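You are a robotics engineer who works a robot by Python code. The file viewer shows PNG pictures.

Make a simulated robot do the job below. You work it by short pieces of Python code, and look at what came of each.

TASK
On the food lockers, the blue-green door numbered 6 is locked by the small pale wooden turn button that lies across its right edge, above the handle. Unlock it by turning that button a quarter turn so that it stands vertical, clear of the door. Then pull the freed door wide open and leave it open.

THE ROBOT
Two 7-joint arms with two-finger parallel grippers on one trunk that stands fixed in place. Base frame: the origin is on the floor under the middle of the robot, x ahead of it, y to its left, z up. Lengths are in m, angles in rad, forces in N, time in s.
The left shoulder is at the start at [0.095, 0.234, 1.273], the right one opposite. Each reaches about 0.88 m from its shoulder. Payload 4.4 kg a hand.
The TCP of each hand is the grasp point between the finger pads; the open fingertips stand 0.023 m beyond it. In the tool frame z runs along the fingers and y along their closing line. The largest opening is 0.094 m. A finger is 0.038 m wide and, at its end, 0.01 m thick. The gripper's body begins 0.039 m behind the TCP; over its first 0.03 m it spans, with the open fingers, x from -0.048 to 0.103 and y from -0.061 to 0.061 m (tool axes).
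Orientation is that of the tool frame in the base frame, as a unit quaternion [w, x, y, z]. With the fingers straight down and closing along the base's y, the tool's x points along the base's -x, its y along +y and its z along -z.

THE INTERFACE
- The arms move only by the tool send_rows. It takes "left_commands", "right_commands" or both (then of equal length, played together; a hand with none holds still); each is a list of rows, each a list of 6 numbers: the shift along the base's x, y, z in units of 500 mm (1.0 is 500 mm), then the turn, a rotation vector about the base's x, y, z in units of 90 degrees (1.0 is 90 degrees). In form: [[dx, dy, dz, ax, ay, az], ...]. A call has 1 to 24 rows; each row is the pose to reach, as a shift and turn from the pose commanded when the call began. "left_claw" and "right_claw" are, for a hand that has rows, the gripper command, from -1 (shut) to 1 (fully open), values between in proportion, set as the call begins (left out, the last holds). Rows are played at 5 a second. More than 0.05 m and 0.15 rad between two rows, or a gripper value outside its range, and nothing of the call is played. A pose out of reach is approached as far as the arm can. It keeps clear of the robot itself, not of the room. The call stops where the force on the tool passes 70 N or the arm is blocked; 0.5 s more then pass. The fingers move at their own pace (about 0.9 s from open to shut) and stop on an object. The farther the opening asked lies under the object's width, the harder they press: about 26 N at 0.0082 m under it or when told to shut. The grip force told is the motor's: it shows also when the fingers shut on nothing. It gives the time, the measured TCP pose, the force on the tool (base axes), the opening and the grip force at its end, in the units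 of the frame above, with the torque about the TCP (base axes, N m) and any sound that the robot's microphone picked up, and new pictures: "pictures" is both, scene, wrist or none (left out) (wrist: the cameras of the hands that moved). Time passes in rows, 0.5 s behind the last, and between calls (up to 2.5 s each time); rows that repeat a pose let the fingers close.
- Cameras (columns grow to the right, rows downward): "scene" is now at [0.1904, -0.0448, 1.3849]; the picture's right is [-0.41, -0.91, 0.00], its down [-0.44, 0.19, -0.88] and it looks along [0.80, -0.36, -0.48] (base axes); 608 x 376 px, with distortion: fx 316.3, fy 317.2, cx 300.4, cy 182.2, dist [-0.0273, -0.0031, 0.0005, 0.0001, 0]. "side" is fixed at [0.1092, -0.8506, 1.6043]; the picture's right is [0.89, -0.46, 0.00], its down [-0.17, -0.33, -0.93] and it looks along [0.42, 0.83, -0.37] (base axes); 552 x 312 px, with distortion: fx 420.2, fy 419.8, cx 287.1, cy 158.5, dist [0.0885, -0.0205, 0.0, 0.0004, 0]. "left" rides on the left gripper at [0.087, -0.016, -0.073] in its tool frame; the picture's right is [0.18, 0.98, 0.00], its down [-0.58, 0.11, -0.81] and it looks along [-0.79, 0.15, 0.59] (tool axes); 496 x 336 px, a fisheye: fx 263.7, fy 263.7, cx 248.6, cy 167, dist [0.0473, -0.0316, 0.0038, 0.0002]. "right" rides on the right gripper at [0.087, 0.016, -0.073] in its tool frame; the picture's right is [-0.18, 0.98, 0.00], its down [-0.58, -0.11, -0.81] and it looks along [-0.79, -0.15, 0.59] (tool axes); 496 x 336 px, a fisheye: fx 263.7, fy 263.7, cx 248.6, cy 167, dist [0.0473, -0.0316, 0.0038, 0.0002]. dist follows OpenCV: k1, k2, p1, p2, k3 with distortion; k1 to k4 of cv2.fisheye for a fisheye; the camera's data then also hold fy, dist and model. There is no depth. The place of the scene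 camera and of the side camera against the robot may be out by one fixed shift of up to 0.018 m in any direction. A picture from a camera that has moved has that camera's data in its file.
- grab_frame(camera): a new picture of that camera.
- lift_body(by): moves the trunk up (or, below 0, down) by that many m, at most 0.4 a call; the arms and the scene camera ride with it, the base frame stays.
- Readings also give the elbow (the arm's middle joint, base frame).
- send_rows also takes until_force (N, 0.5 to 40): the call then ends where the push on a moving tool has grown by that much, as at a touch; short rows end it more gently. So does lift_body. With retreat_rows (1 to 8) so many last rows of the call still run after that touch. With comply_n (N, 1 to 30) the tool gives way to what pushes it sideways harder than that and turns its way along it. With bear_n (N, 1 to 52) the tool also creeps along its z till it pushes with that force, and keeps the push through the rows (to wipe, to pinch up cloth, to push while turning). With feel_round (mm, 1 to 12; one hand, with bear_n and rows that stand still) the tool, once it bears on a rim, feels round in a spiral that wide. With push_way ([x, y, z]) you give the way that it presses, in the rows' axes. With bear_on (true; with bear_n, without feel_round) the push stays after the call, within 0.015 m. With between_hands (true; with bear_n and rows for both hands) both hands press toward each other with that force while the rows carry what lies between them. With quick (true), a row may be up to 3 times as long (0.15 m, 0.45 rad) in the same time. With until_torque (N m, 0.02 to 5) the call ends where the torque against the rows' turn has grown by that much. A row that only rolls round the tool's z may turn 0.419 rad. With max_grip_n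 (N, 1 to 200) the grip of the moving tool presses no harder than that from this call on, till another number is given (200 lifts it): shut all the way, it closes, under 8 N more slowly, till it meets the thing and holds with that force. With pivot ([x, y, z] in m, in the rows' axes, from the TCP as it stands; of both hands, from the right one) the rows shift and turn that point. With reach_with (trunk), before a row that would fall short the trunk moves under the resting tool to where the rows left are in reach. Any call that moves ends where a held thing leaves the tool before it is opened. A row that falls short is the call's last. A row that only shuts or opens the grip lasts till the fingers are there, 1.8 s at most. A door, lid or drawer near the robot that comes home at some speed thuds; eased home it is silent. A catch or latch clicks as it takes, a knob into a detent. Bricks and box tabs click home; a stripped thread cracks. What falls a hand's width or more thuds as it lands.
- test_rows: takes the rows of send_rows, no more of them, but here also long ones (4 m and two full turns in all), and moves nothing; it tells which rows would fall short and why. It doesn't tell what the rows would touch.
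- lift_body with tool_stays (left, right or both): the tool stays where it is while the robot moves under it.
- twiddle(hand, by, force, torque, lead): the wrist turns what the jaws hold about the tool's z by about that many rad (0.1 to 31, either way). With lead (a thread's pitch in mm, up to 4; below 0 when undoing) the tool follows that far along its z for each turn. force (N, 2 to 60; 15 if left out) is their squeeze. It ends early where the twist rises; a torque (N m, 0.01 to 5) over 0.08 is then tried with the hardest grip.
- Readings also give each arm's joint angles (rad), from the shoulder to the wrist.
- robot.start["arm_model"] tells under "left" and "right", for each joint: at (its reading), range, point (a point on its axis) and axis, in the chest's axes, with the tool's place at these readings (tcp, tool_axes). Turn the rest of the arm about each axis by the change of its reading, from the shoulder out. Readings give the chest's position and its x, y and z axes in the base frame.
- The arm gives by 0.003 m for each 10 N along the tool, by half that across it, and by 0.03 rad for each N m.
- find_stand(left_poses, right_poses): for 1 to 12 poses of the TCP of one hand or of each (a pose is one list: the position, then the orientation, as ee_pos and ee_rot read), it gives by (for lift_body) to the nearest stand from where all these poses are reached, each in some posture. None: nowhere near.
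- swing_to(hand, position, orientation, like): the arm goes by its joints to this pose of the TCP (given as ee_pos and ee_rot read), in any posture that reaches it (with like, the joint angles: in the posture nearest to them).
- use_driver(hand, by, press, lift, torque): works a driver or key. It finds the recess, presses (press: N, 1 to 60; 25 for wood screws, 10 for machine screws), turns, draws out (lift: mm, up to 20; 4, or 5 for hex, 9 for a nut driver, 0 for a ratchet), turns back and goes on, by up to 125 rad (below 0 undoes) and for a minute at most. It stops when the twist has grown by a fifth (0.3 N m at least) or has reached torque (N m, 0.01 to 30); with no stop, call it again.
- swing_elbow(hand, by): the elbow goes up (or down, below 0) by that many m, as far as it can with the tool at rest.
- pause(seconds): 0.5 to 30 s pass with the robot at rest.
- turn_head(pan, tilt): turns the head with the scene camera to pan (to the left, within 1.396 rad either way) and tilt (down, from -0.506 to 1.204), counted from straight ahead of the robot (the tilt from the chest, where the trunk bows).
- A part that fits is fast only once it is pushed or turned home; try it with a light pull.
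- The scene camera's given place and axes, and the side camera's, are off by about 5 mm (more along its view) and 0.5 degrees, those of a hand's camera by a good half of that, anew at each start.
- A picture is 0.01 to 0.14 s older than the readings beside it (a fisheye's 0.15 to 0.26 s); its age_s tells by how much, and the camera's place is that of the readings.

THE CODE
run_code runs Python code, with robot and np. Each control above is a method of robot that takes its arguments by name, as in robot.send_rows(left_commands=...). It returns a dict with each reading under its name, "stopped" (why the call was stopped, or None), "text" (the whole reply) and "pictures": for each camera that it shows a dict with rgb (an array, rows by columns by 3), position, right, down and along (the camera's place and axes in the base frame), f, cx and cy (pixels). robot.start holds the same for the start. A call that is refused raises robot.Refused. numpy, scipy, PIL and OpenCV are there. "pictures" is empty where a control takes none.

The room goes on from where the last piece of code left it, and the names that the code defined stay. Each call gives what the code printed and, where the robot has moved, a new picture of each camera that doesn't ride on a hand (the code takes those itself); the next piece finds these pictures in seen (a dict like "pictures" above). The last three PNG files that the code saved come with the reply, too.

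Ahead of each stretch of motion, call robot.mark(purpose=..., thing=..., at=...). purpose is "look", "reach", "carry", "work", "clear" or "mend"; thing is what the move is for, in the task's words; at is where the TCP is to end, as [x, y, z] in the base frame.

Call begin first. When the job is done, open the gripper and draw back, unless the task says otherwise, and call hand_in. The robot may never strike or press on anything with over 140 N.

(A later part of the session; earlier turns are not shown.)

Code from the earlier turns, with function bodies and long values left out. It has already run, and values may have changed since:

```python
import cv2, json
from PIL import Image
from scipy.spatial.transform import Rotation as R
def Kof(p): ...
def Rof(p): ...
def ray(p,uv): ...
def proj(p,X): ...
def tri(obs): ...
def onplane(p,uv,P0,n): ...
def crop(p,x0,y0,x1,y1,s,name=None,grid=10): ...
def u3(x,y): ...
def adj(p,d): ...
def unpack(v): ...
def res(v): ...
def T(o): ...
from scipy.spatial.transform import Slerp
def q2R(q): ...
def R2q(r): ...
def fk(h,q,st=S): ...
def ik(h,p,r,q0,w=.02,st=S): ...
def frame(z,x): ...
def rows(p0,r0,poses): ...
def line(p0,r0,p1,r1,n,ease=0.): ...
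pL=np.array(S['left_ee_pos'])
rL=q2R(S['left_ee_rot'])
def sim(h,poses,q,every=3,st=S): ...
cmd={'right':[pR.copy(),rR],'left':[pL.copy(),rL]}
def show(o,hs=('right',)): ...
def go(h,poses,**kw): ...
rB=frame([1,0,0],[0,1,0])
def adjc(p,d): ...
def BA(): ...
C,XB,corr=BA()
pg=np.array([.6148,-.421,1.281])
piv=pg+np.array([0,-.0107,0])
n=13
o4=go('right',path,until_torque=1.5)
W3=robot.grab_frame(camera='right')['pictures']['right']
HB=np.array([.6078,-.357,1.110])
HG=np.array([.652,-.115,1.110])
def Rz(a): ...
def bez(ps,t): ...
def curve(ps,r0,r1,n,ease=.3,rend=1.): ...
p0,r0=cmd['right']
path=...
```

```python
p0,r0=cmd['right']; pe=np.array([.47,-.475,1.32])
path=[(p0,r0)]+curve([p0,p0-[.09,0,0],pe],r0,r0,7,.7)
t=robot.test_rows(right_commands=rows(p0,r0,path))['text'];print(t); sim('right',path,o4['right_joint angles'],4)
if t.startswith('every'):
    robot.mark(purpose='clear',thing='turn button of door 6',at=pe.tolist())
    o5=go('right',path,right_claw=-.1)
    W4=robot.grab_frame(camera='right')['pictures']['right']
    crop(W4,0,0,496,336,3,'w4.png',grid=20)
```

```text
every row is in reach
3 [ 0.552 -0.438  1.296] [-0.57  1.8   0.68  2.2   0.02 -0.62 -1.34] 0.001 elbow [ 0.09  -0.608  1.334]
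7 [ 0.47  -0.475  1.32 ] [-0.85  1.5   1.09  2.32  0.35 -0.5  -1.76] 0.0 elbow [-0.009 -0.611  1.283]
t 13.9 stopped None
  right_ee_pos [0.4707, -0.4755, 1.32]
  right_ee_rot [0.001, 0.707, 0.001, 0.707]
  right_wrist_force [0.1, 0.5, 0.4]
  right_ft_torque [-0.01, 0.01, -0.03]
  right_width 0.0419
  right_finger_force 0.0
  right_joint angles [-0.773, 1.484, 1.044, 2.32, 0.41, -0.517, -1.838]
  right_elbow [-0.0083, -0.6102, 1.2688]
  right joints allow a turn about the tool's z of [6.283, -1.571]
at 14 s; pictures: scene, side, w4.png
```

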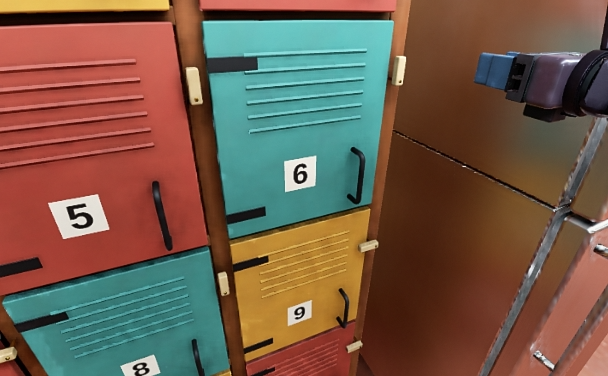

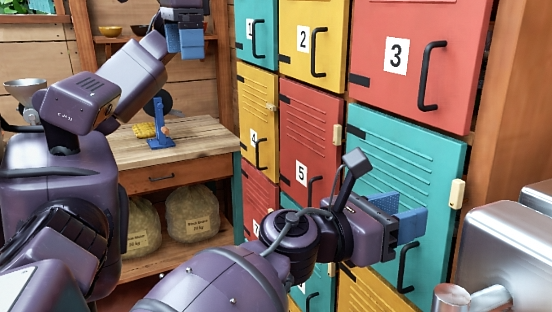

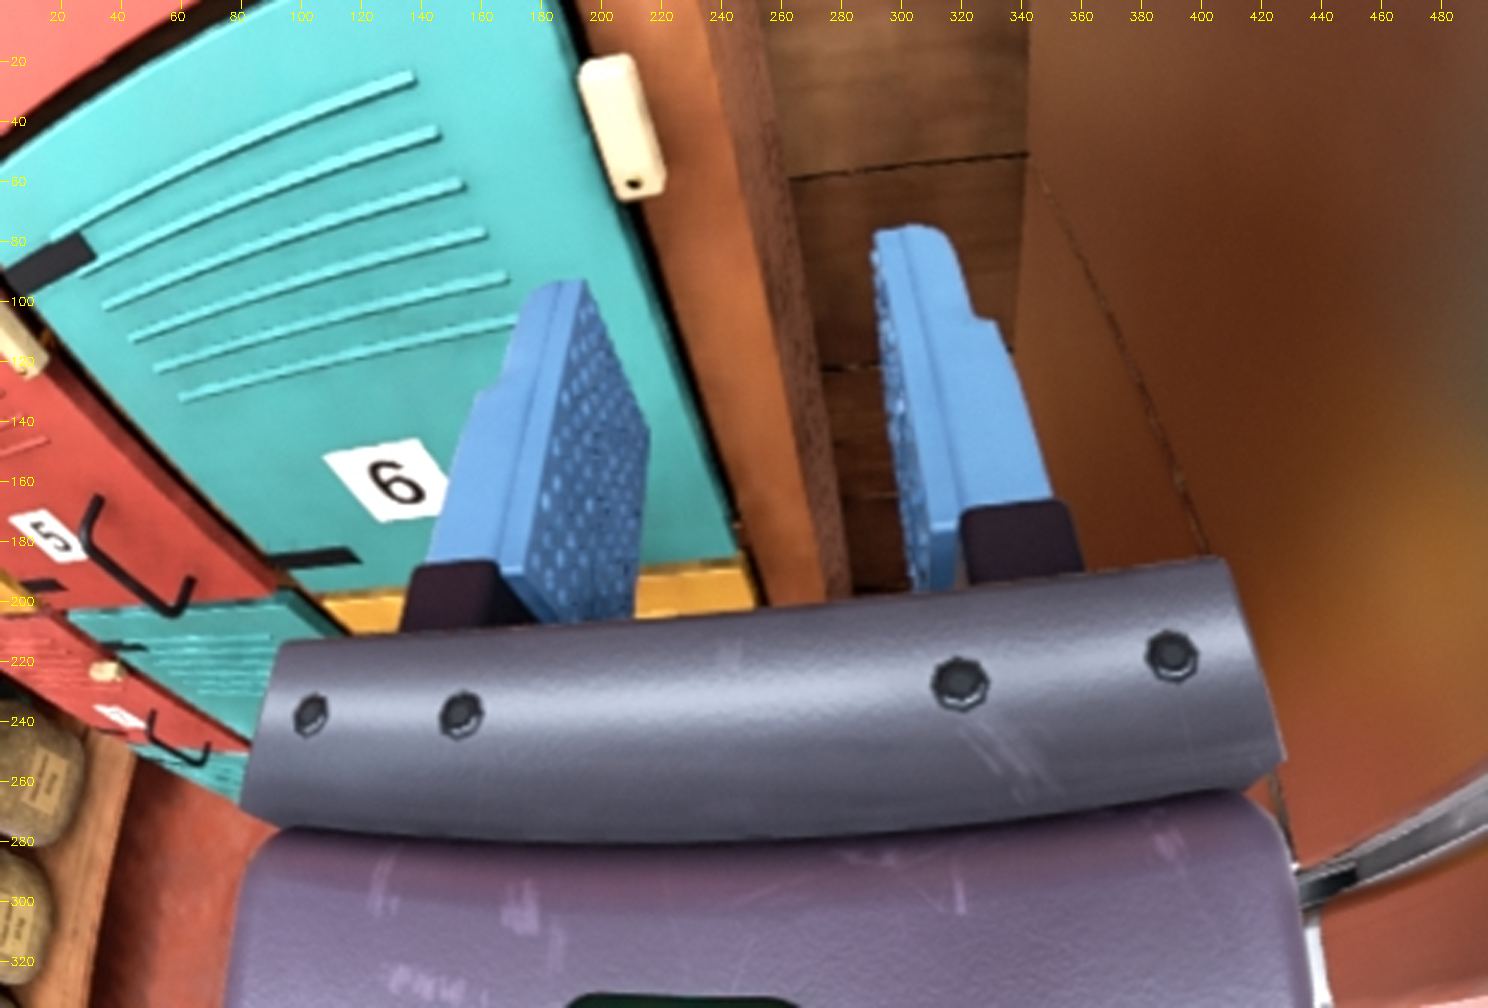

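```python
rH=Rz(-32)*frame([1,0,0],[0,0,-1]); zt=rH.apply([0,0,1]); g=HB-.008*zt; pre=g-.05*zt
path=curve([pL,pL+[.17,-.07,-.10],pre-.08*zt+[0,0,.04],pre],rL,rH,18,.5)
print(max(np.linalg.norm(a[0]-b[0]) for a,b in zip(path,path[1:])))
full=path+[(g,rH)]
for a in np.linspace(19,93,5):
    r=Rz(-a*.78)*rH; full.append((HG+Rz(-a).apply(HB-HG)-.008*r.apply([0,0,1]),r))
t=robot.test_rows(left_commands=rows(pL,rL,full))['text'];print(t); sim('left',full,o5['left_joint angles'],3)
if t.startswith('every'):
    robot.mark(purpose='reach',thing='handle of door 6',at=g.tolist())
    o6=go('left',path,left_claw=-.2)
    L1=robot.grab_frame(camera='left')['pictures']['left']
    im=crop(L1,0,0,496,336,3,grid=20)
    for uv in proj(corr('left',L1),[HB+[0,0,z] for z in(-.04,-.02,0,.02,.04)]+[XB['h_top'],XB['h_bot']]): cv2.circle(im,tuple(int((v+.5)*3) for v in uv),4,(255,0,0),-1)
    Image.fromarray(im).save('l1.png')
```

```text
0.03835966335749449
left hand would fall short: row 24 (row 24: joint 7 at its end (1 is at the shoulder); short by 0.046 m and 0.157 rad; another posture of the arm reaches the last pose; with reach_with the robot looks for a place from which the rows are in reach)
2 [ 0.363 -0.077  1.474] [ 2.24  0.61 -0.91  1.69  2.08 -1.89  1.72] 0.0 elbow [0.394 0.247 1.5  ]
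5 [ 0.417 -0.121  1.407] [ 2.17  0.56 -1.02  1.79  1.71 -1.7   1.64] 0.0 elbow [0.415 0.235 1.471]
8 [ 0.462 -0.178  1.32 ] [ 2.09  0.46 -1.21  1.87  1.23 -1.49  1.7 ] 0.0 elbow [0.435 0.204 1.432]
11 [ 0.495 -0.238  1.23 ] [ 2.01  0.29 -1.43  1.83  0.69 -1.36  1.85] 0.0 elbow [0.448 0.154 1.378]
14 [ 0.525 -0.291  1.154] [ 1.92  0.11 -1.63  1.64  0.24 -1.29  1.99] 0.0 elbow [0.446 0.102 1.316]
17 [ 0.559 -0.326  1.11 ] [ 1.84 -0.03 -1.75  1.38 -0.03 -1.21  2.1 ] 0.0 elbow [0.435 0.067 1.27 ]
20 [ 0.466 -0.273  1.11 ] [ 1.82  0.23 -1.8   1.82 -0.43 -0.99  2.24] 0.0 elbow [0.465 0.155 1.29 ]
23 [ 0.415 -0.05   1.11 ] [ 2.11  0.53 -2.44  2.18 -1.58 -1.16  3.  ] 0.115 elbow [0.443 0.249 1.415]
at 14 s; pictures: scene, side
```

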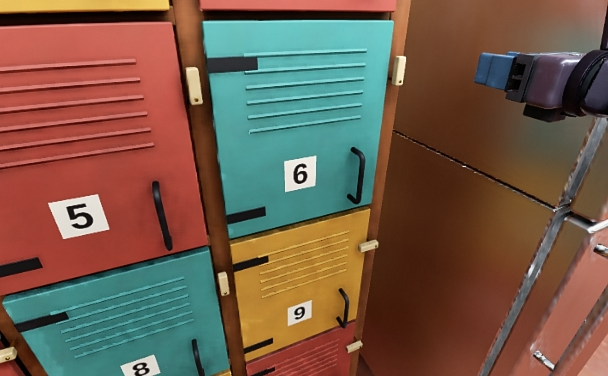

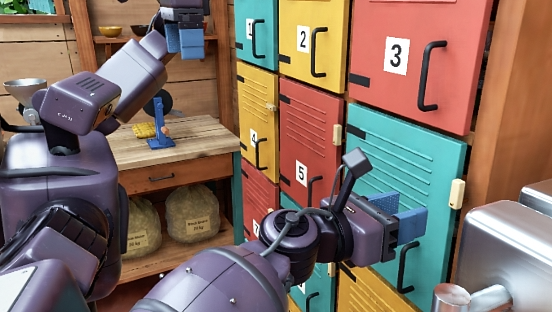

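```python
def grip_r(yaw,pitch): return Rz(yaw)*R.from_rotvec([0,np.radians(pitch),0])*frame([1,0,0],[0,0,-1])
def plan(yaw,pitch,fac,n1=11,n2=11,amax=95):
    rH=grip_r(yaw,pitch); zt=rH.apply([0,0,1]); g=HB-.008*zt; pre=g-.05*zt
    full=curve([pL,pL+[.17,-.07,-.10],pre-.08*zt+[0,0,.04],pre],rL,rH,n1,0)+[(g,rH)]
    for a in np.linspace(0,amax,n2+1)[1:]:
        r=Rz(-a*fac)*rH; full.append((HG+Rz(-a).apply(HB-HG)-.008*r.apply([0,0,1]),r))
    full.append((full[-1][0]-.06*r.apply([0,0,1]),r))
    return full
for yaw in(-32,):
  for pitch in(-12,0,12,24):
    for fac in(.6,.78,1.):
        print(yaw,pitch,fac,robot.test_rows(left_commands=rows(pL,rL,plan(yaw,pitch,fac)))['text'][:190])
for pitch,fac in((0,.6),(0,1.),(20,.7),(-12,.7)):
    print(pitch,fac); sim('left',plan(-32,pitch,fac,12,24),o5['left_joint angles'],6)
```

```text
-32 -12 0.6 every row is in reach
-32 -12 0.78 left hand would fall short: row 22, 23, 24 (row 22: joint 7 at its end (1 is at the shoulder); short by 0.014 m and 0.052 rad; another posture of the arm reaches the last pose; with reach_wi
-32 -12 1.0 left hand would fall short: row 20, 21, 22, 23, 24 (row 20: joint 7 at its end (1 is at the shoulder); short by 0.018 m and 0.07 rad; another posture of the arm reaches the last pose; with r
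-32 0 0.6 every row is in reach
-32 0 0.78 left hand would fall short: row 22, 23, 24 (row 22: joint 7 at its end (1 is at the shoulder); short by 0.017 m and 0.052 rad; another posture of the arm reaches the last pose; with reach_wi
-32 0 1.0 every row is in reach
-32 12 0.6 every row is in reach
-32 12 0.78 every row is in reach
-32 12 1.0 every row is in reach
-32 24 0.6 every row is in reach
-32 24 0.78 every row is in reach
-32 24 1.0 every row is in reach
0 0.6
5 [ 0.462 -0.178  1.32 ] [ 2.09  0.46 -1.21  1.87  1.23 -1.49  1.7 ] 0.0 elbow [0.434 0.204 1.433]
11 [ 0.559 -0.326  1.11 ] [ 1.85 -0.03 -1.76  1.38 -0.03 -1.21  2.11] 0.0 elbow [0.435 0.067 1.271]
17 [ 0.523 -0.322  1.11 ] [ 1.85  0.04 -1.77  1.53 -0.16 -1.12  2.17] 0.0 elbow [0.445 0.089 1.281]
23 [ 0.449 -0.253  1.11 ] [ 1.85  0.23 -1.83  1.92 -0.38 -1.12  2.23] 0.0 elbow [0.464 0.156 1.302]
29 [ 0.409 -0.16   1.11 ] [ 1.82  0.49 -1.92  2.19 -0.71 -0.98  2.34] 0.0 elbow [0.471 0.251 1.315]
35 [ 0.41  -0.058  1.11 ] [ 1.77  0.81 -2.02  2.27 -1.33 -0.72  2.74] 0.0 elbow [0.444 0.371 1.326]
37 [0.414 0.018 1.11 ] [ 1.81  1.   -2.16  2.3  -1.68 -0.75  3.  ] 0.0 elbow [0.409 0.431 1.349]
0 1.0
5 [ 0.462 -0.178  1.32 ] [ 2.09  0.46 -1.21  1.87  1.23 -1.49  1.7 ] 0.0 elbow [0.434 0.204 1.433]
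11 [ 0.559 -0.326  1.11 ] [ 1.85 -0.03 -1.76  1.38 -0.03 -1.21  2.11] 0.0 elbow [0.435 0.067 1.271]
17 [ 0.524 -0.321  1.11 ] [ 1.84  0.09 -1.78  1.54 -0.29 -0.98  2.23] 0.0 elbow [0.451 0.106 1.282]
23 [ 0.451 -0.252  1.11 ] [ 1.78  0.33 -1.8   1.87 -0.72 -0.76  2.4 ] 0.0 elbow [0.472 0.197 1.287]
29 [ 0.413 -0.16   1.11 ] [ 1.68  0.59 -1.79  2.02 -1.57 -0.5   3.  ] 0.018 elbow [0.469 0.301 1.278]
35 [ 0.415 -0.06   1.11 ] [ 2.19  0.32 -2.57  2.1  -1.75 -1.38  3.  ] 0.258 elbow [0.434 0.166 1.422]
37 [0.456 0.004 1.11 ] [ 2.1   0.48 -2.57  2.06 -1.96 -1.32  3.  ] 0.368 elbow [0.448 0.234 1.406]
20 0.7
5 [ 0.465 -0.181  1.334] [ 2.1   0.44 -1.16  1.74  1.42 -1.52  1.56] 0.0 elbow [0.433 0.197 1.433]
11 [ 0.562 -0.328  1.13 ] [ 1.87  0.04 -1.59  1.4   0.4  -1.06  1.77] 0.0 elbow [0.441 0.082 1.293]
17 [ 0.523 -0.322  1.113] [ 1.83  0.11 -1.61  1.55  0.28 -0.91  1.76] 0.0 elbow [0.453 0.111 1.287]
23 [ 0.45  -0.253  1.113] [ 1.79  0.32 -1.63  1.93  0.12 -0.81  1.76] 0.0 elbow [0.471 0.192 1.294]
29 [ 0.41  -0.16   1.113] [ 1.71  0.6  -1.66  2.19 -0.05 -0.52  1.71] 0.0 elbow [0.468 0.3   1.296]
35 [ 0.412 -0.059  1.113] [ 1.6   0.92 -1.64  2.25 -0.19 -0.    1.63] 0.0 elbow [0.428 0.417 1.29 ]
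37 [0.424 0.013 1.133] [ 1.56  1.14 -1.6   2.27 -0.2   0.24  1.59] 0.0 elbow [0.38  0.484 1.304]
-12 0.7
5 [ 0.462 -0.177  1.312] [ 2.09  0.46 -1.25  1.93  1.11 -1.48  1.79] 0.0 elbow [0.435 0.205 1.432]
11 [ 0.56  -0.327  1.098] [ 1.83 -0.1  -1.87  1.29 -0.21 -1.33  2.28] 0.0 elbow [0.424 0.047 1.254]
17 [ 0.523 -0.322  1.108] [ 1.88 -0.01 -1.89  1.47 -0.37 -1.25  2.38] 0.0 elbow [0.436 0.071 1.28 ]
23 [ 0.45  -0.253  1.108] [ 1.91  0.17 -1.98  1.85 -0.63 -1.28  2.49] 0.0 elbow [0.456 0.128 1.312]
29 [ 0.41  -0.16   1.108] [ 1.93  0.37 -2.13  2.09 -1.02 -1.25  2.67] 0.0 elbow [0.465 0.2   1.342]
35 [ 0.412 -0.059  1.108] [ 1.96  0.58 -2.33  2.14 -1.56 -1.23  3.  ] 0.004 elbow [0.457 0.278 1.37 ]
37 [0.425 0.016 1.096] [ 2.01  0.6  -2.57  2.15 -1.7  -1.43  3.  ] 0.06 elbow [0.452 0.286 1.383]
at 14 s; pictures: scene, side
```

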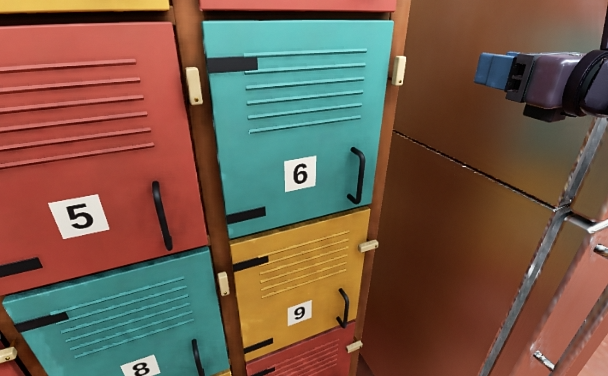

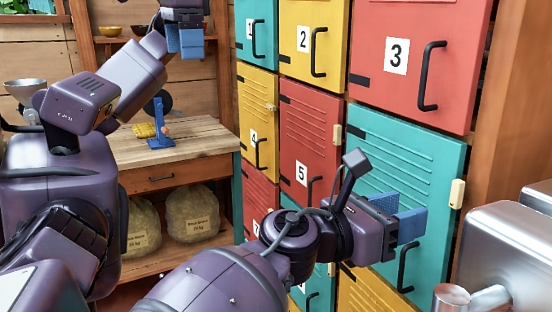

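```python
ok={}
for yaw in(-24,-28):
    for fac in(.75,1.):
        ok[yaw,fac]=robot.test_rows(left_commands=rows(pL,rL,plan(yaw,22,fac)))['text'][:190]; print(yaw,fac,ok[yaw,fac])
rH=grip_r(-28,22); zt=rH.apply([0,0,1]); g=HB-.011*zt; pre=g-.045*zt
path=curve([pL,pL+[.17,-.07,-.10],pre-.08*zt+[0,0,.02],pre],rL,rH,17,.5)
t=robot.test_rows(left_commands=rows(pL,rL,path+[(g,rH)]))['text'];print(t)
if t.startswith('every') and all(ok[-28,f].startswith('every') for f in(.75,1.)):
    robot.mark(purpose='reach',thing='handle of door 6',at=g.tolist())
    o6=go('left',path,left_claw=-.3)
    L1=robot.grab_frame(camera='left')['pictures']['left']
    im=crop(L1,0,0,496,336,3,grid=20)
    for uv in proj(corr('left',L1),[HB+[0,0,z] for z in(-.04,-.02,0,.02,.04)]+[XB['h_top'],XB['h_bot']]): cv2.circle(im,tuple(int((v+.5)*3) for v in uv),4,(255,0,0),-1)
    Image.fromarray(im).save('l1.png'); print(pre)
```

```text
-24 0.75 left hand would fall short: row 10 (row 10: the arm would meet the robot's body; short by 0.035 m and 0.087 rad; another posture of the arm reaches the last pose; with reach_with the robot l
-24 1.0 left hand would fall short: row 10 (row 10: the arm would meet the robot's body; short by 0.035 m and 0.087 rad; another posture of the arm reaches the last pose; with reach_with the robot l
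-28 0.75 every row is in reach
-28 1.0 every row is in reach
every row is in reach
t 17.8 stopped None
  left_ee_pos [0.5618, -0.331, 1.1308]
  left_ee_rot [0.541, 0.2, 0.805, -0.138]
  left_wrist_force [-0.1, -0.8, -0.9]
  left_ft_torque [-0.01, -0.03, -0.02]
  left_width 0.0326
  left_finger_force 0.0
  left_joint angles [1.847, 0.003, -1.534, 1.354, 0.442, -1.127, 1.709]
  left_elbow [0.4375, 0.0754, 1.2845]
  left joints allow a turn about the tool's z of [0.0, -1.396]
[ 0.562  -0.3326  1.131 ]
at 18 s; pictures: scene, side, l1.png
```

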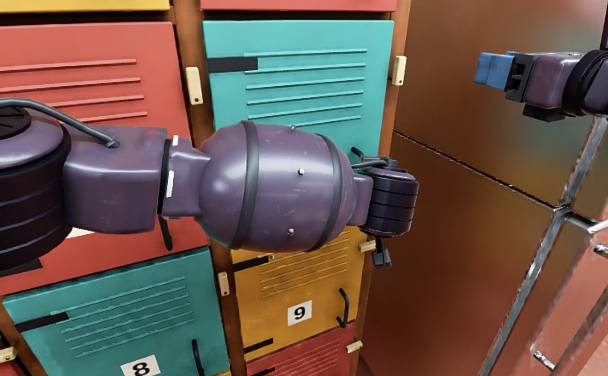

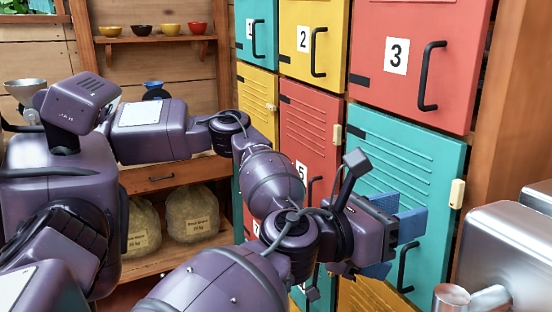

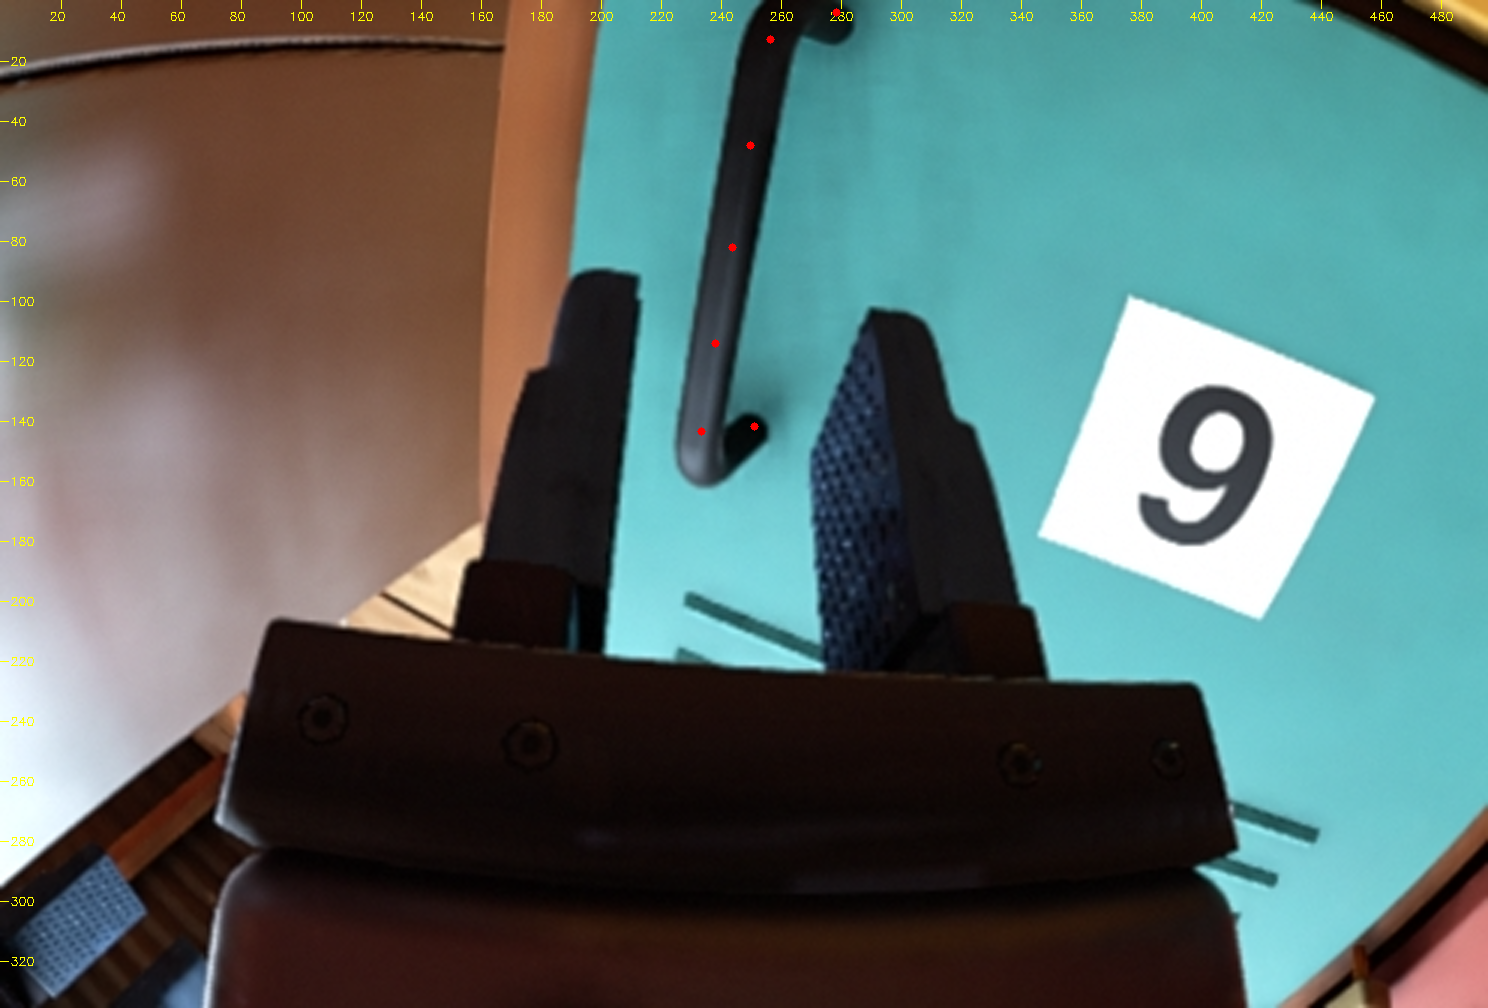

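```python
cmd['left']=[np.array(o6['left_ee_pos']),rH]
HB=np.array([.6078,-.3575,1.110]); g=HB-.010*zt
o7=go('left',line(*cmd['left'],g,rH,4,.7))
if o7['stopped'] is None and np.linalg.norm(o7['left_wrist_force'])<5 and np.linalg.norm(o7['left_ee_pos']-g)<.004:
    o8=go('left',[(g,rH)],left_claw=-1,max_grip_n=26)
L2=robot.grab_frame(camera='left')['pictures']['left']
crop(L2,0,0,496,336,3,'l2.png',grid=20)
def arc(a0,a1,n,fac,ease=.3):
    out=[]
    for i in range(1,n+1):
        t=i/n; t=(1-ease)*t+ease*(3*t*t-2*t**3); a=a0+(a1-a0)*t
        r=Rz(-a*fac)*rH; out.append((HG+Rz(-a).apply(HB-HG)-.010*r.apply([0,0,1]),r))
    return out
for fac in(.75,.85,1.): print(fac,robot.test_rows(left_commands=rows(*cmd['left'],arc(0,95,24,fac)))['text'])
```

```text
t 19.0 stopped None
  left_ee_pos [0.6005, -0.3536, 1.1122]
  left_ee_rot [0.54, 0.2, 0.806, -0.138]
  left_wrist_force [0.5, -0.2, -1.0]
  left_ft_torque [-0.01, 0.03, -0.01]
  left_width 0.0326
  left_finger_force 0.0
  left_joint angles [1.74, -0.087, -1.447, 1.124, 0.372, -1.025, 1.559]
  left_elbow [0.4293, 0.0555, 1.2341]
  left joints allow a turn about the tool's z of [0.0, -0.698]
t 19.9 stopped None
  left_ee_pos [0.6016, -0.352, 1.1134]
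  left_ee_rot [0.54, 0.199, 0.806, -0.138]
  left_wrist_force [0.2, 3.4, -0.4]
  left_mean force [0.27, 2.17, -0.15]
  left_ft_torque [0.02, 0.03, 0.04]
  left_width 0.0099
  left_finger_force 25.6
  left_joint angles [1.74, -0.086, -1.447, 1.127, 0.372, -1.028, 1.56]
  left_elbow [0.4289, 0.0573, 1.2384]
  right_mean force [-0.12, -0.35, -0.07]
  left joints allow a turn about the tool's z of [0.0, -0.698]
0.75 every row is in reach
0.85 every row is in reach
1.0 every row is in reach
at 20 s; pictures: scene, side, l2.png
```

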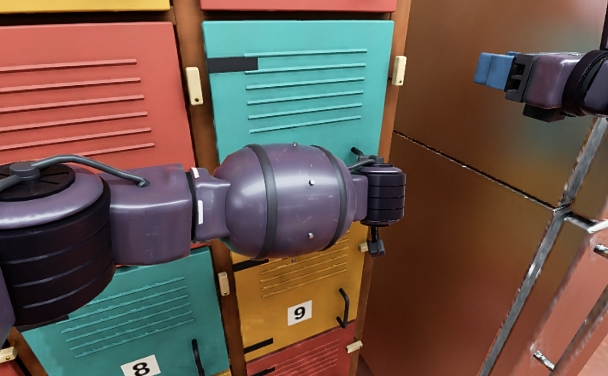

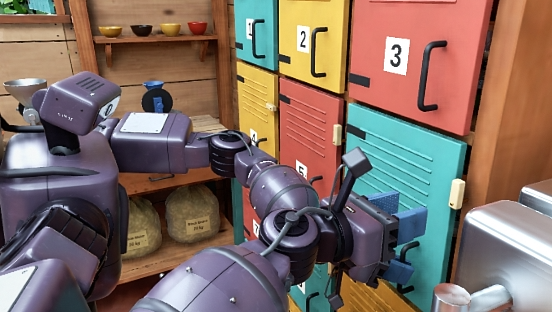

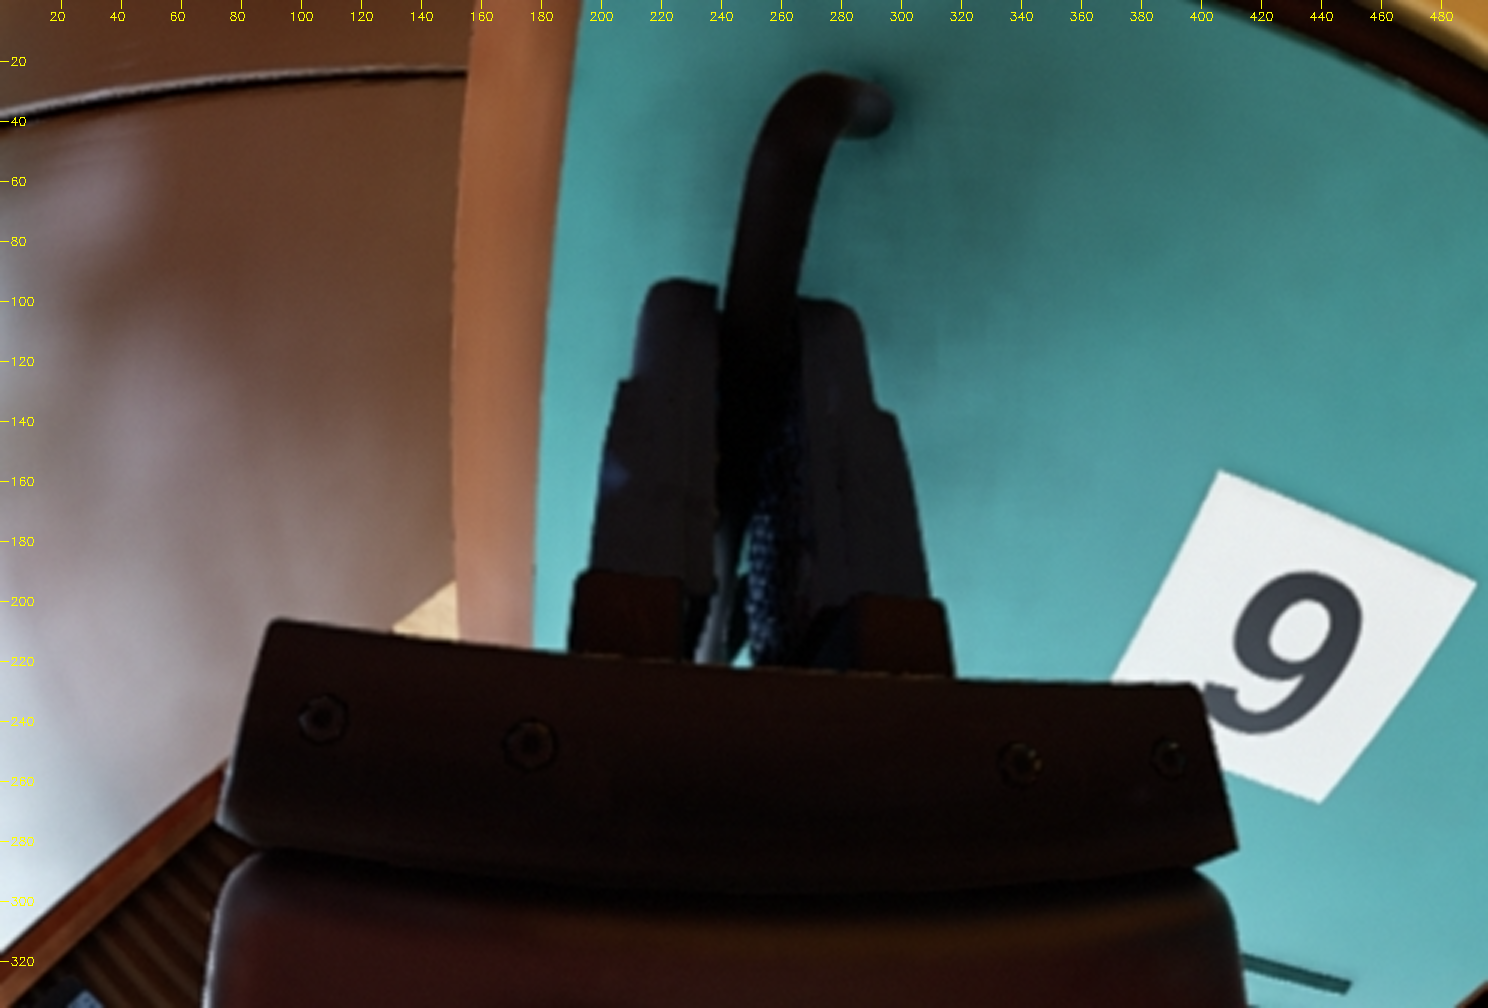

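```python
robot.mark(purpose='work',thing='door 6',at=arc(0,92,1,.85)[-1][0].tolist())
path=arc(0,52,13,.85,.4)
o9=go('left',path,comply_n=7)
print(path[-1][0],R2q(path[-1][1]))
L3=robot.grab_frame(camera='left')['pictures']['left']
crop(L3,0,0,496,336,2,'l3.png',grid=20)
W5=robot.grab_frame(camera='right')['pictures']['right']
crop(W5,0,0,496,336,2,'w5.png',grid=20)
```

```text
t 22.9 stopped None
  left_ee_pos [0.4242, -0.2247, 1.1137]
  left_ee_rot [0.452, 0.484, 0.673, -0.328]
  left_wrist_force [-6.8, -4.0, -0.7]
  left_ft_torque [0.11, 0.02, -0.12]
  left_width 0.0099
  left_finger_force 26.1
  left_joint angles [1.604, 0.415, -1.484, 2.039, 0.255, -0.705, 1.396]
  left_elbow [0.4763, 0.2441, 1.2381]
  left joints allow a turn about the tool's z of [2.269, -2.443]
[ 0.4309 -0.2206  1.1137] [np.float64(0.45182220915193133), np.float64(0.4884659178584876), np.float64(0.6698539719958532), np.float64(-0.32947442178280306)]
at 23 s; pictures: scene, side, l3.png, w5.png
```

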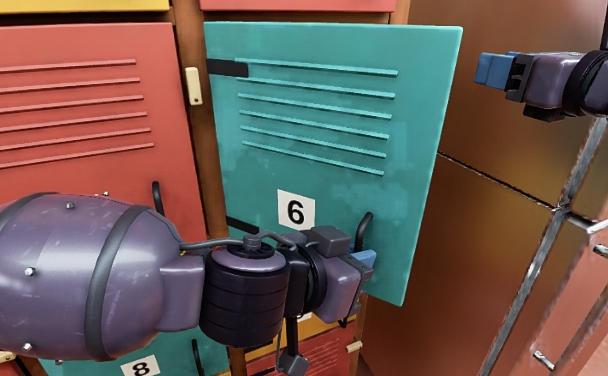

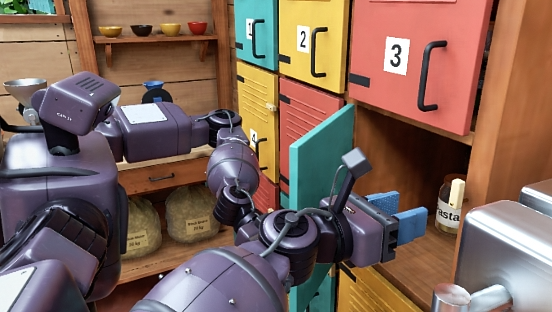

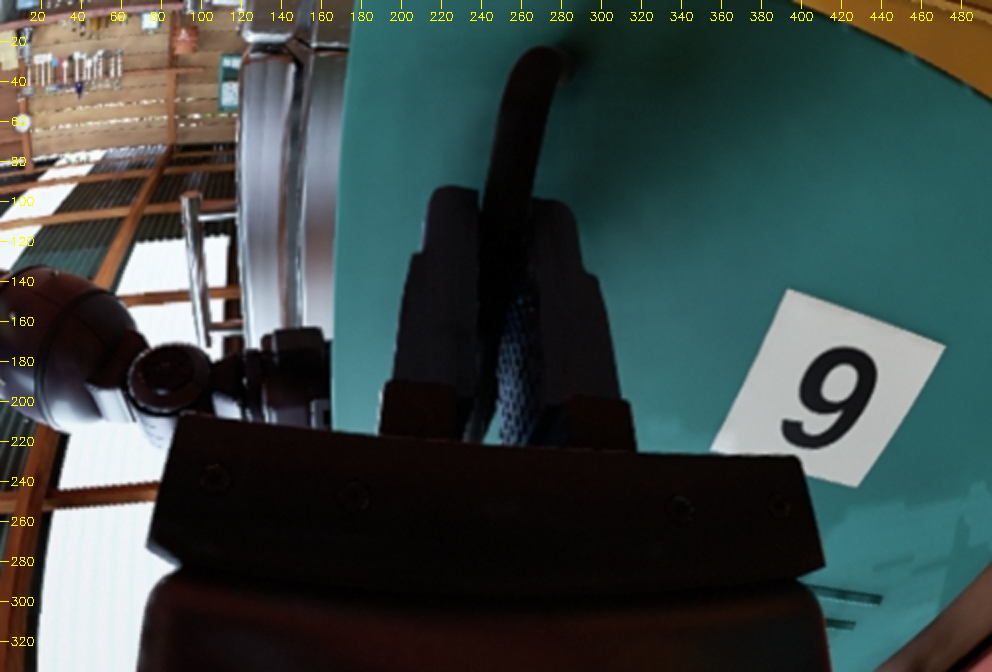

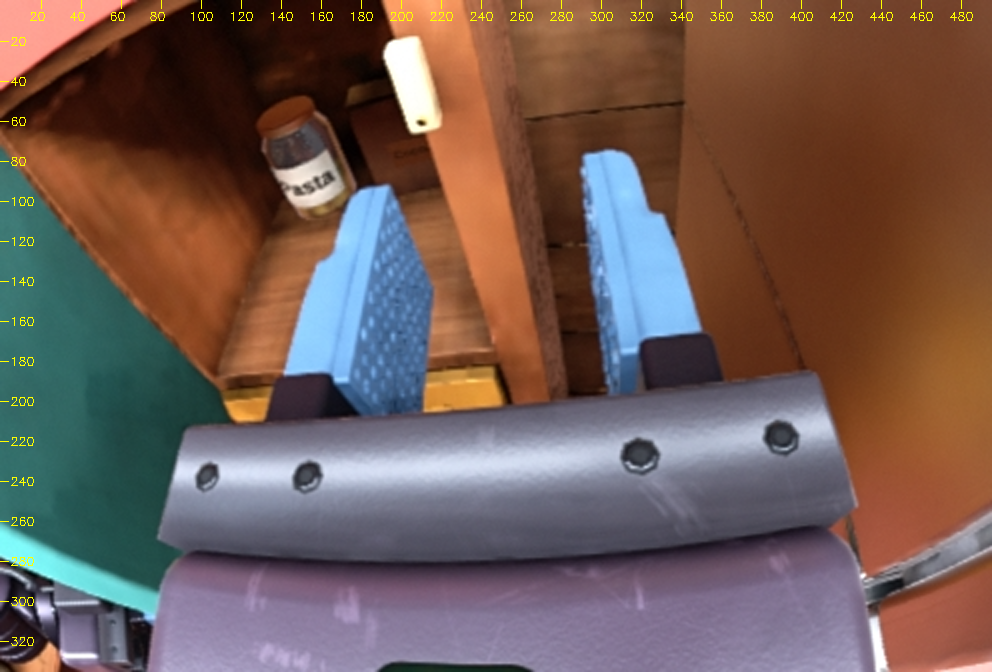

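```python
sc=corr('scene',seen['scene']); sd=corr('side',seen['side'])
TR,e=tri([(sc,np.array([462.5,26.5])),(sd,np.array([289.5,146.5]))]);print(TR,e)
BR=onplane(sc,(401.5,306),XB['d_BR'],[0,0,1]);print(BR)
b0=np.array(o8['left_ee_pos'])+.010*q2R(o8['left_ee_rot']).apply([0,0,1])
p9,r9=cmd['left']; b1=p9+.010*r9.apply([0,0,1])
for hx in(.637,.640,.643):
    H=np.array([hx,-.1135,b1[2]]); ang=lambda a,b:np.degrees(np.arctan2(*(a-H)[1::-1])-np.arctan2(*(b-H)[1::-1]))
    print(hx,np.linalg.norm((b0-H)[:2]),np.linalg.norm((b1-H)[:2]),ang(b0,b1),ang(XB['d_TR'],TR),ang(XB['d_BR'],BR),np.linalg.norm((TR-H)[:2]),np.linalg.norm((XB['d_TR']-H)[:2]))
HG=np.array([.640,-.1135,b1[2]])
def arc2(p,r0,da,n,fac,ease=.3):
    b=p+.010*r0.apply([0,0,1]); out=[]
    for i in range(1,n+1):
        t=i/n; t=(1-ease)*t+ease*(3*t*t-2*t**3); a=da*t
        r=Rz(-a*fac)*r0; out.append((HG+Rz(-a).apply(b-HG)-.010*r.apply([0,0,1]),r))
    return out
pp=arc2(p9,r9,45,15,.8); pp+=line(*pp[-1],pp[-1][0]-.09*pp[-1][1].apply([0,0,1]),pp[-1][1],4)
print(robot.test_rows(left_commands=rows(p9,r9,pp))['text']); sim('left',pp,o9['left_joint angles'],5)
```

```text
[ 0.4005 -0.297   1.3743] [array([0.2, 1.4]), array([ 0.1, -0.7])]
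[ 0.4007 -0.2977  1.0287]
0.637 0.2443974688309869 0.24177006499035292 53.84215392943124 53.58728609442327 53.257909240376385 0.2993177571753853 0.301829589916589
0.64 0.24475004307911846 0.24437899838414284 53.49332083289982 53.36706206739169 53.039980519334065 0.3016937794340421 0.30177178676602356
0.643 0.24513882679711813 0.24699681248355068 53.139211010187765 53.14120606991657 52.81646108283985 0.3040808335589239 0.3017438006433612
every row is in reach
4 [ 0.403 -0.169  1.114] [ 1.61  0.59 -1.54  2.17  0.25 -0.47  1.33] 0.0 elbow [0.469 0.305 1.259]
9 [ 0.397 -0.098  1.114] [ 1.66  0.8  -1.65  2.23  0.24 -0.09  1.26] 0.0 elbow [0.447 0.374 1.298]
14 [ 0.407 -0.039  1.114] [ 1.73  0.94 -1.78  2.19  0.17  0.28  1.22] 0.0 elbow [0.424 0.412 1.332]
18 [0.433 0.04  1.148] [ 1.82  1.16 -1.86  2.19  0.13  0.52  1.26] 0.0 elbow [0.372 0.472 1.369]
at 23 s; pictures: scene, side
```

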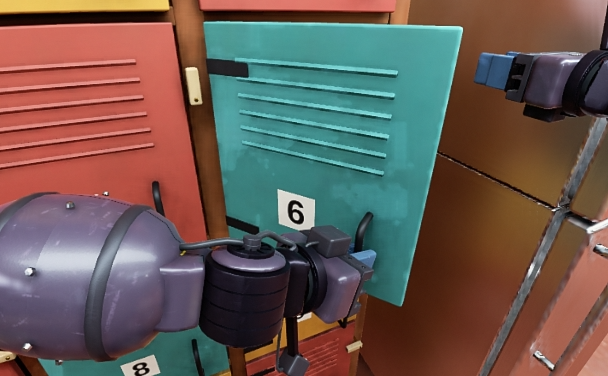

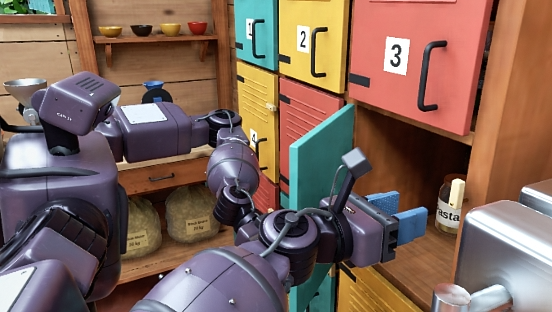

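```python
robot.mark(purpose='work',thing='door 6',at=arc2(p9,r9,42,1,.8)[-1][0].tolist())
path=arc2(p9,r9,34,8,.8,.4)
o10=go('left',path,comply_n=6)
if o10['stopped'] is None and np.linalg.norm(o10['left_wrist_force'])<11:
    o11=go('left',arc2(*cmd['left'],8,4,.8,0),until_force=8)
L4=robot.grab_frame(camera='left')['pictures']['left']
_=crop(L4,0,0,496,336,2,'l4.png',grid=20)
```

```text
t 24.9 stopped None
  left_ee_pos [0.3972, -0.0835, 1.1136]
  left_ee_rot [0.369, 0.621, 0.55, -0.419]
  left_wrist_force [-2.3, 0.7, -0.8]
  left_ft_torque [-0.04, -0.04, -0.09]
  left_width 0.0099
  left_finger_force 25.6
  left_joint angles [1.66, 0.84, -1.662, 2.244, 0.286, -0.054, 1.192]
  left_elbow [0.4407, 0.3856, 1.2997]
  left joints allow a turn about the tool's z of [6.109, -3.142]
t 26.7 stopped None
  left_ee_pos [0.4031, -0.0488, 1.1136]
  left_ee_rot [0.346, 0.65, 0.515, -0.439]
  left_wrist_force [-1.8, 0.3, 1.8]
  left_ft_torque [-0.24, 0.1, -0.04]
  left_width 0.0099
  left_finger_force 26.0
  left_joint angles [1.716, 0.92, -1.752, 2.22, 0.258, 0.166, 1.168]
  left_elbow [0.429, 0.41, 1.3232]
  left joints allow a turn about the tool's z of [5.585, -2.793]
at 27 s; pictures: scene, side, l4.png
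```

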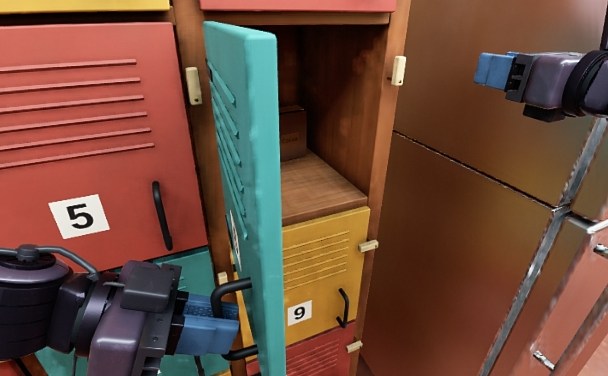

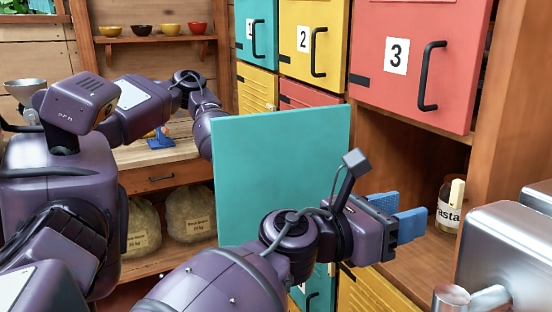

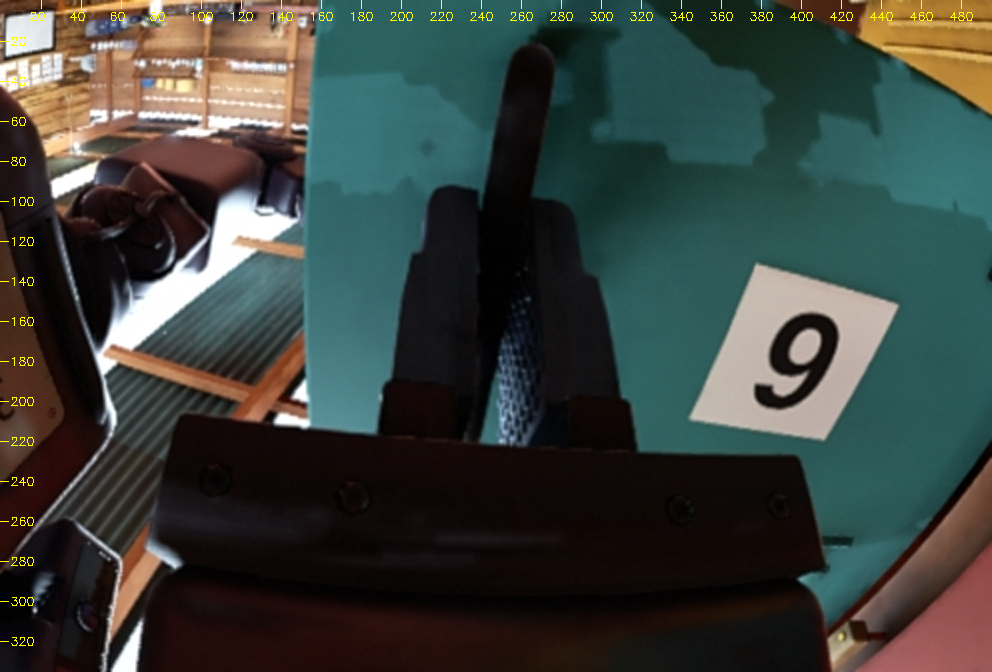

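```python
p0,r0=cmd['left']; z0=r0.apply([0,0,1]); pe=p0-.12*z0+np.array([-.025,0,0])
path=[(p0,r0)]+curve([p0,p0-.07*z0,pe],r0,r0,6,.7)
t=robot.test_rows(left_commands=rows(p0,r0,path))['text'];print(t); sim('left',path,o11['left_joint angles'],4)
if t.startswith('every'):
    robot.mark(purpose='clear',thing='handle of door 6',at=pe.tolist())
    o12=go('left',path,left_claw=.2)
    L5=robot.grab_frame(camera='left')['pictures']['left']; crop(L5,0,0,496,336,2,'l5.png',grid=20)
    W6=robot.grab_frame(camera='right')['pictures']['right']; crop(W6,0,0,496,336,2,'w6.png',grid=20)
    Sf=robot.grab_frame(camera='scene')['pictures']['scene']; crop(Sf,0,0,608,376,2,'sf.png',grid=20)
```

```text
every row is in reach
3 [0.411 0.004 1.136] [ 1.79  1.09 -1.82  2.27  0.24  0.3   1.19] 0.0 elbow [0.392 0.453 1.357]
6 [0.404 0.058 1.159] [ 1.86  1.26 -1.9   2.33  0.19  0.42  1.22] 0.0 elbow [0.344 0.495 1.383]
t 29.4 stopped None
  left_ee_pos [0.4072, 0.0576, 1.1581]
  left_ee_rot [0.348, 0.647, 0.518, -0.438]
  left_wrist_force [0.2, 0.1, 1.1]
  left_ft_torque [0.0, 0.01, 0.01]
  left_width 0.0567
  left_finger_force 0.0
  left_joint angles [1.861, 1.258, -1.902, 2.323, 0.197, 0.412, 1.213]
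  left_elbow [0.3461, 0.4941, 1.3806]
  left joints allow a turn about the tool's z of [5.585, -2.443]
at 29 s; pictures: scene, side, l5.png, w6.png, sf.png
```

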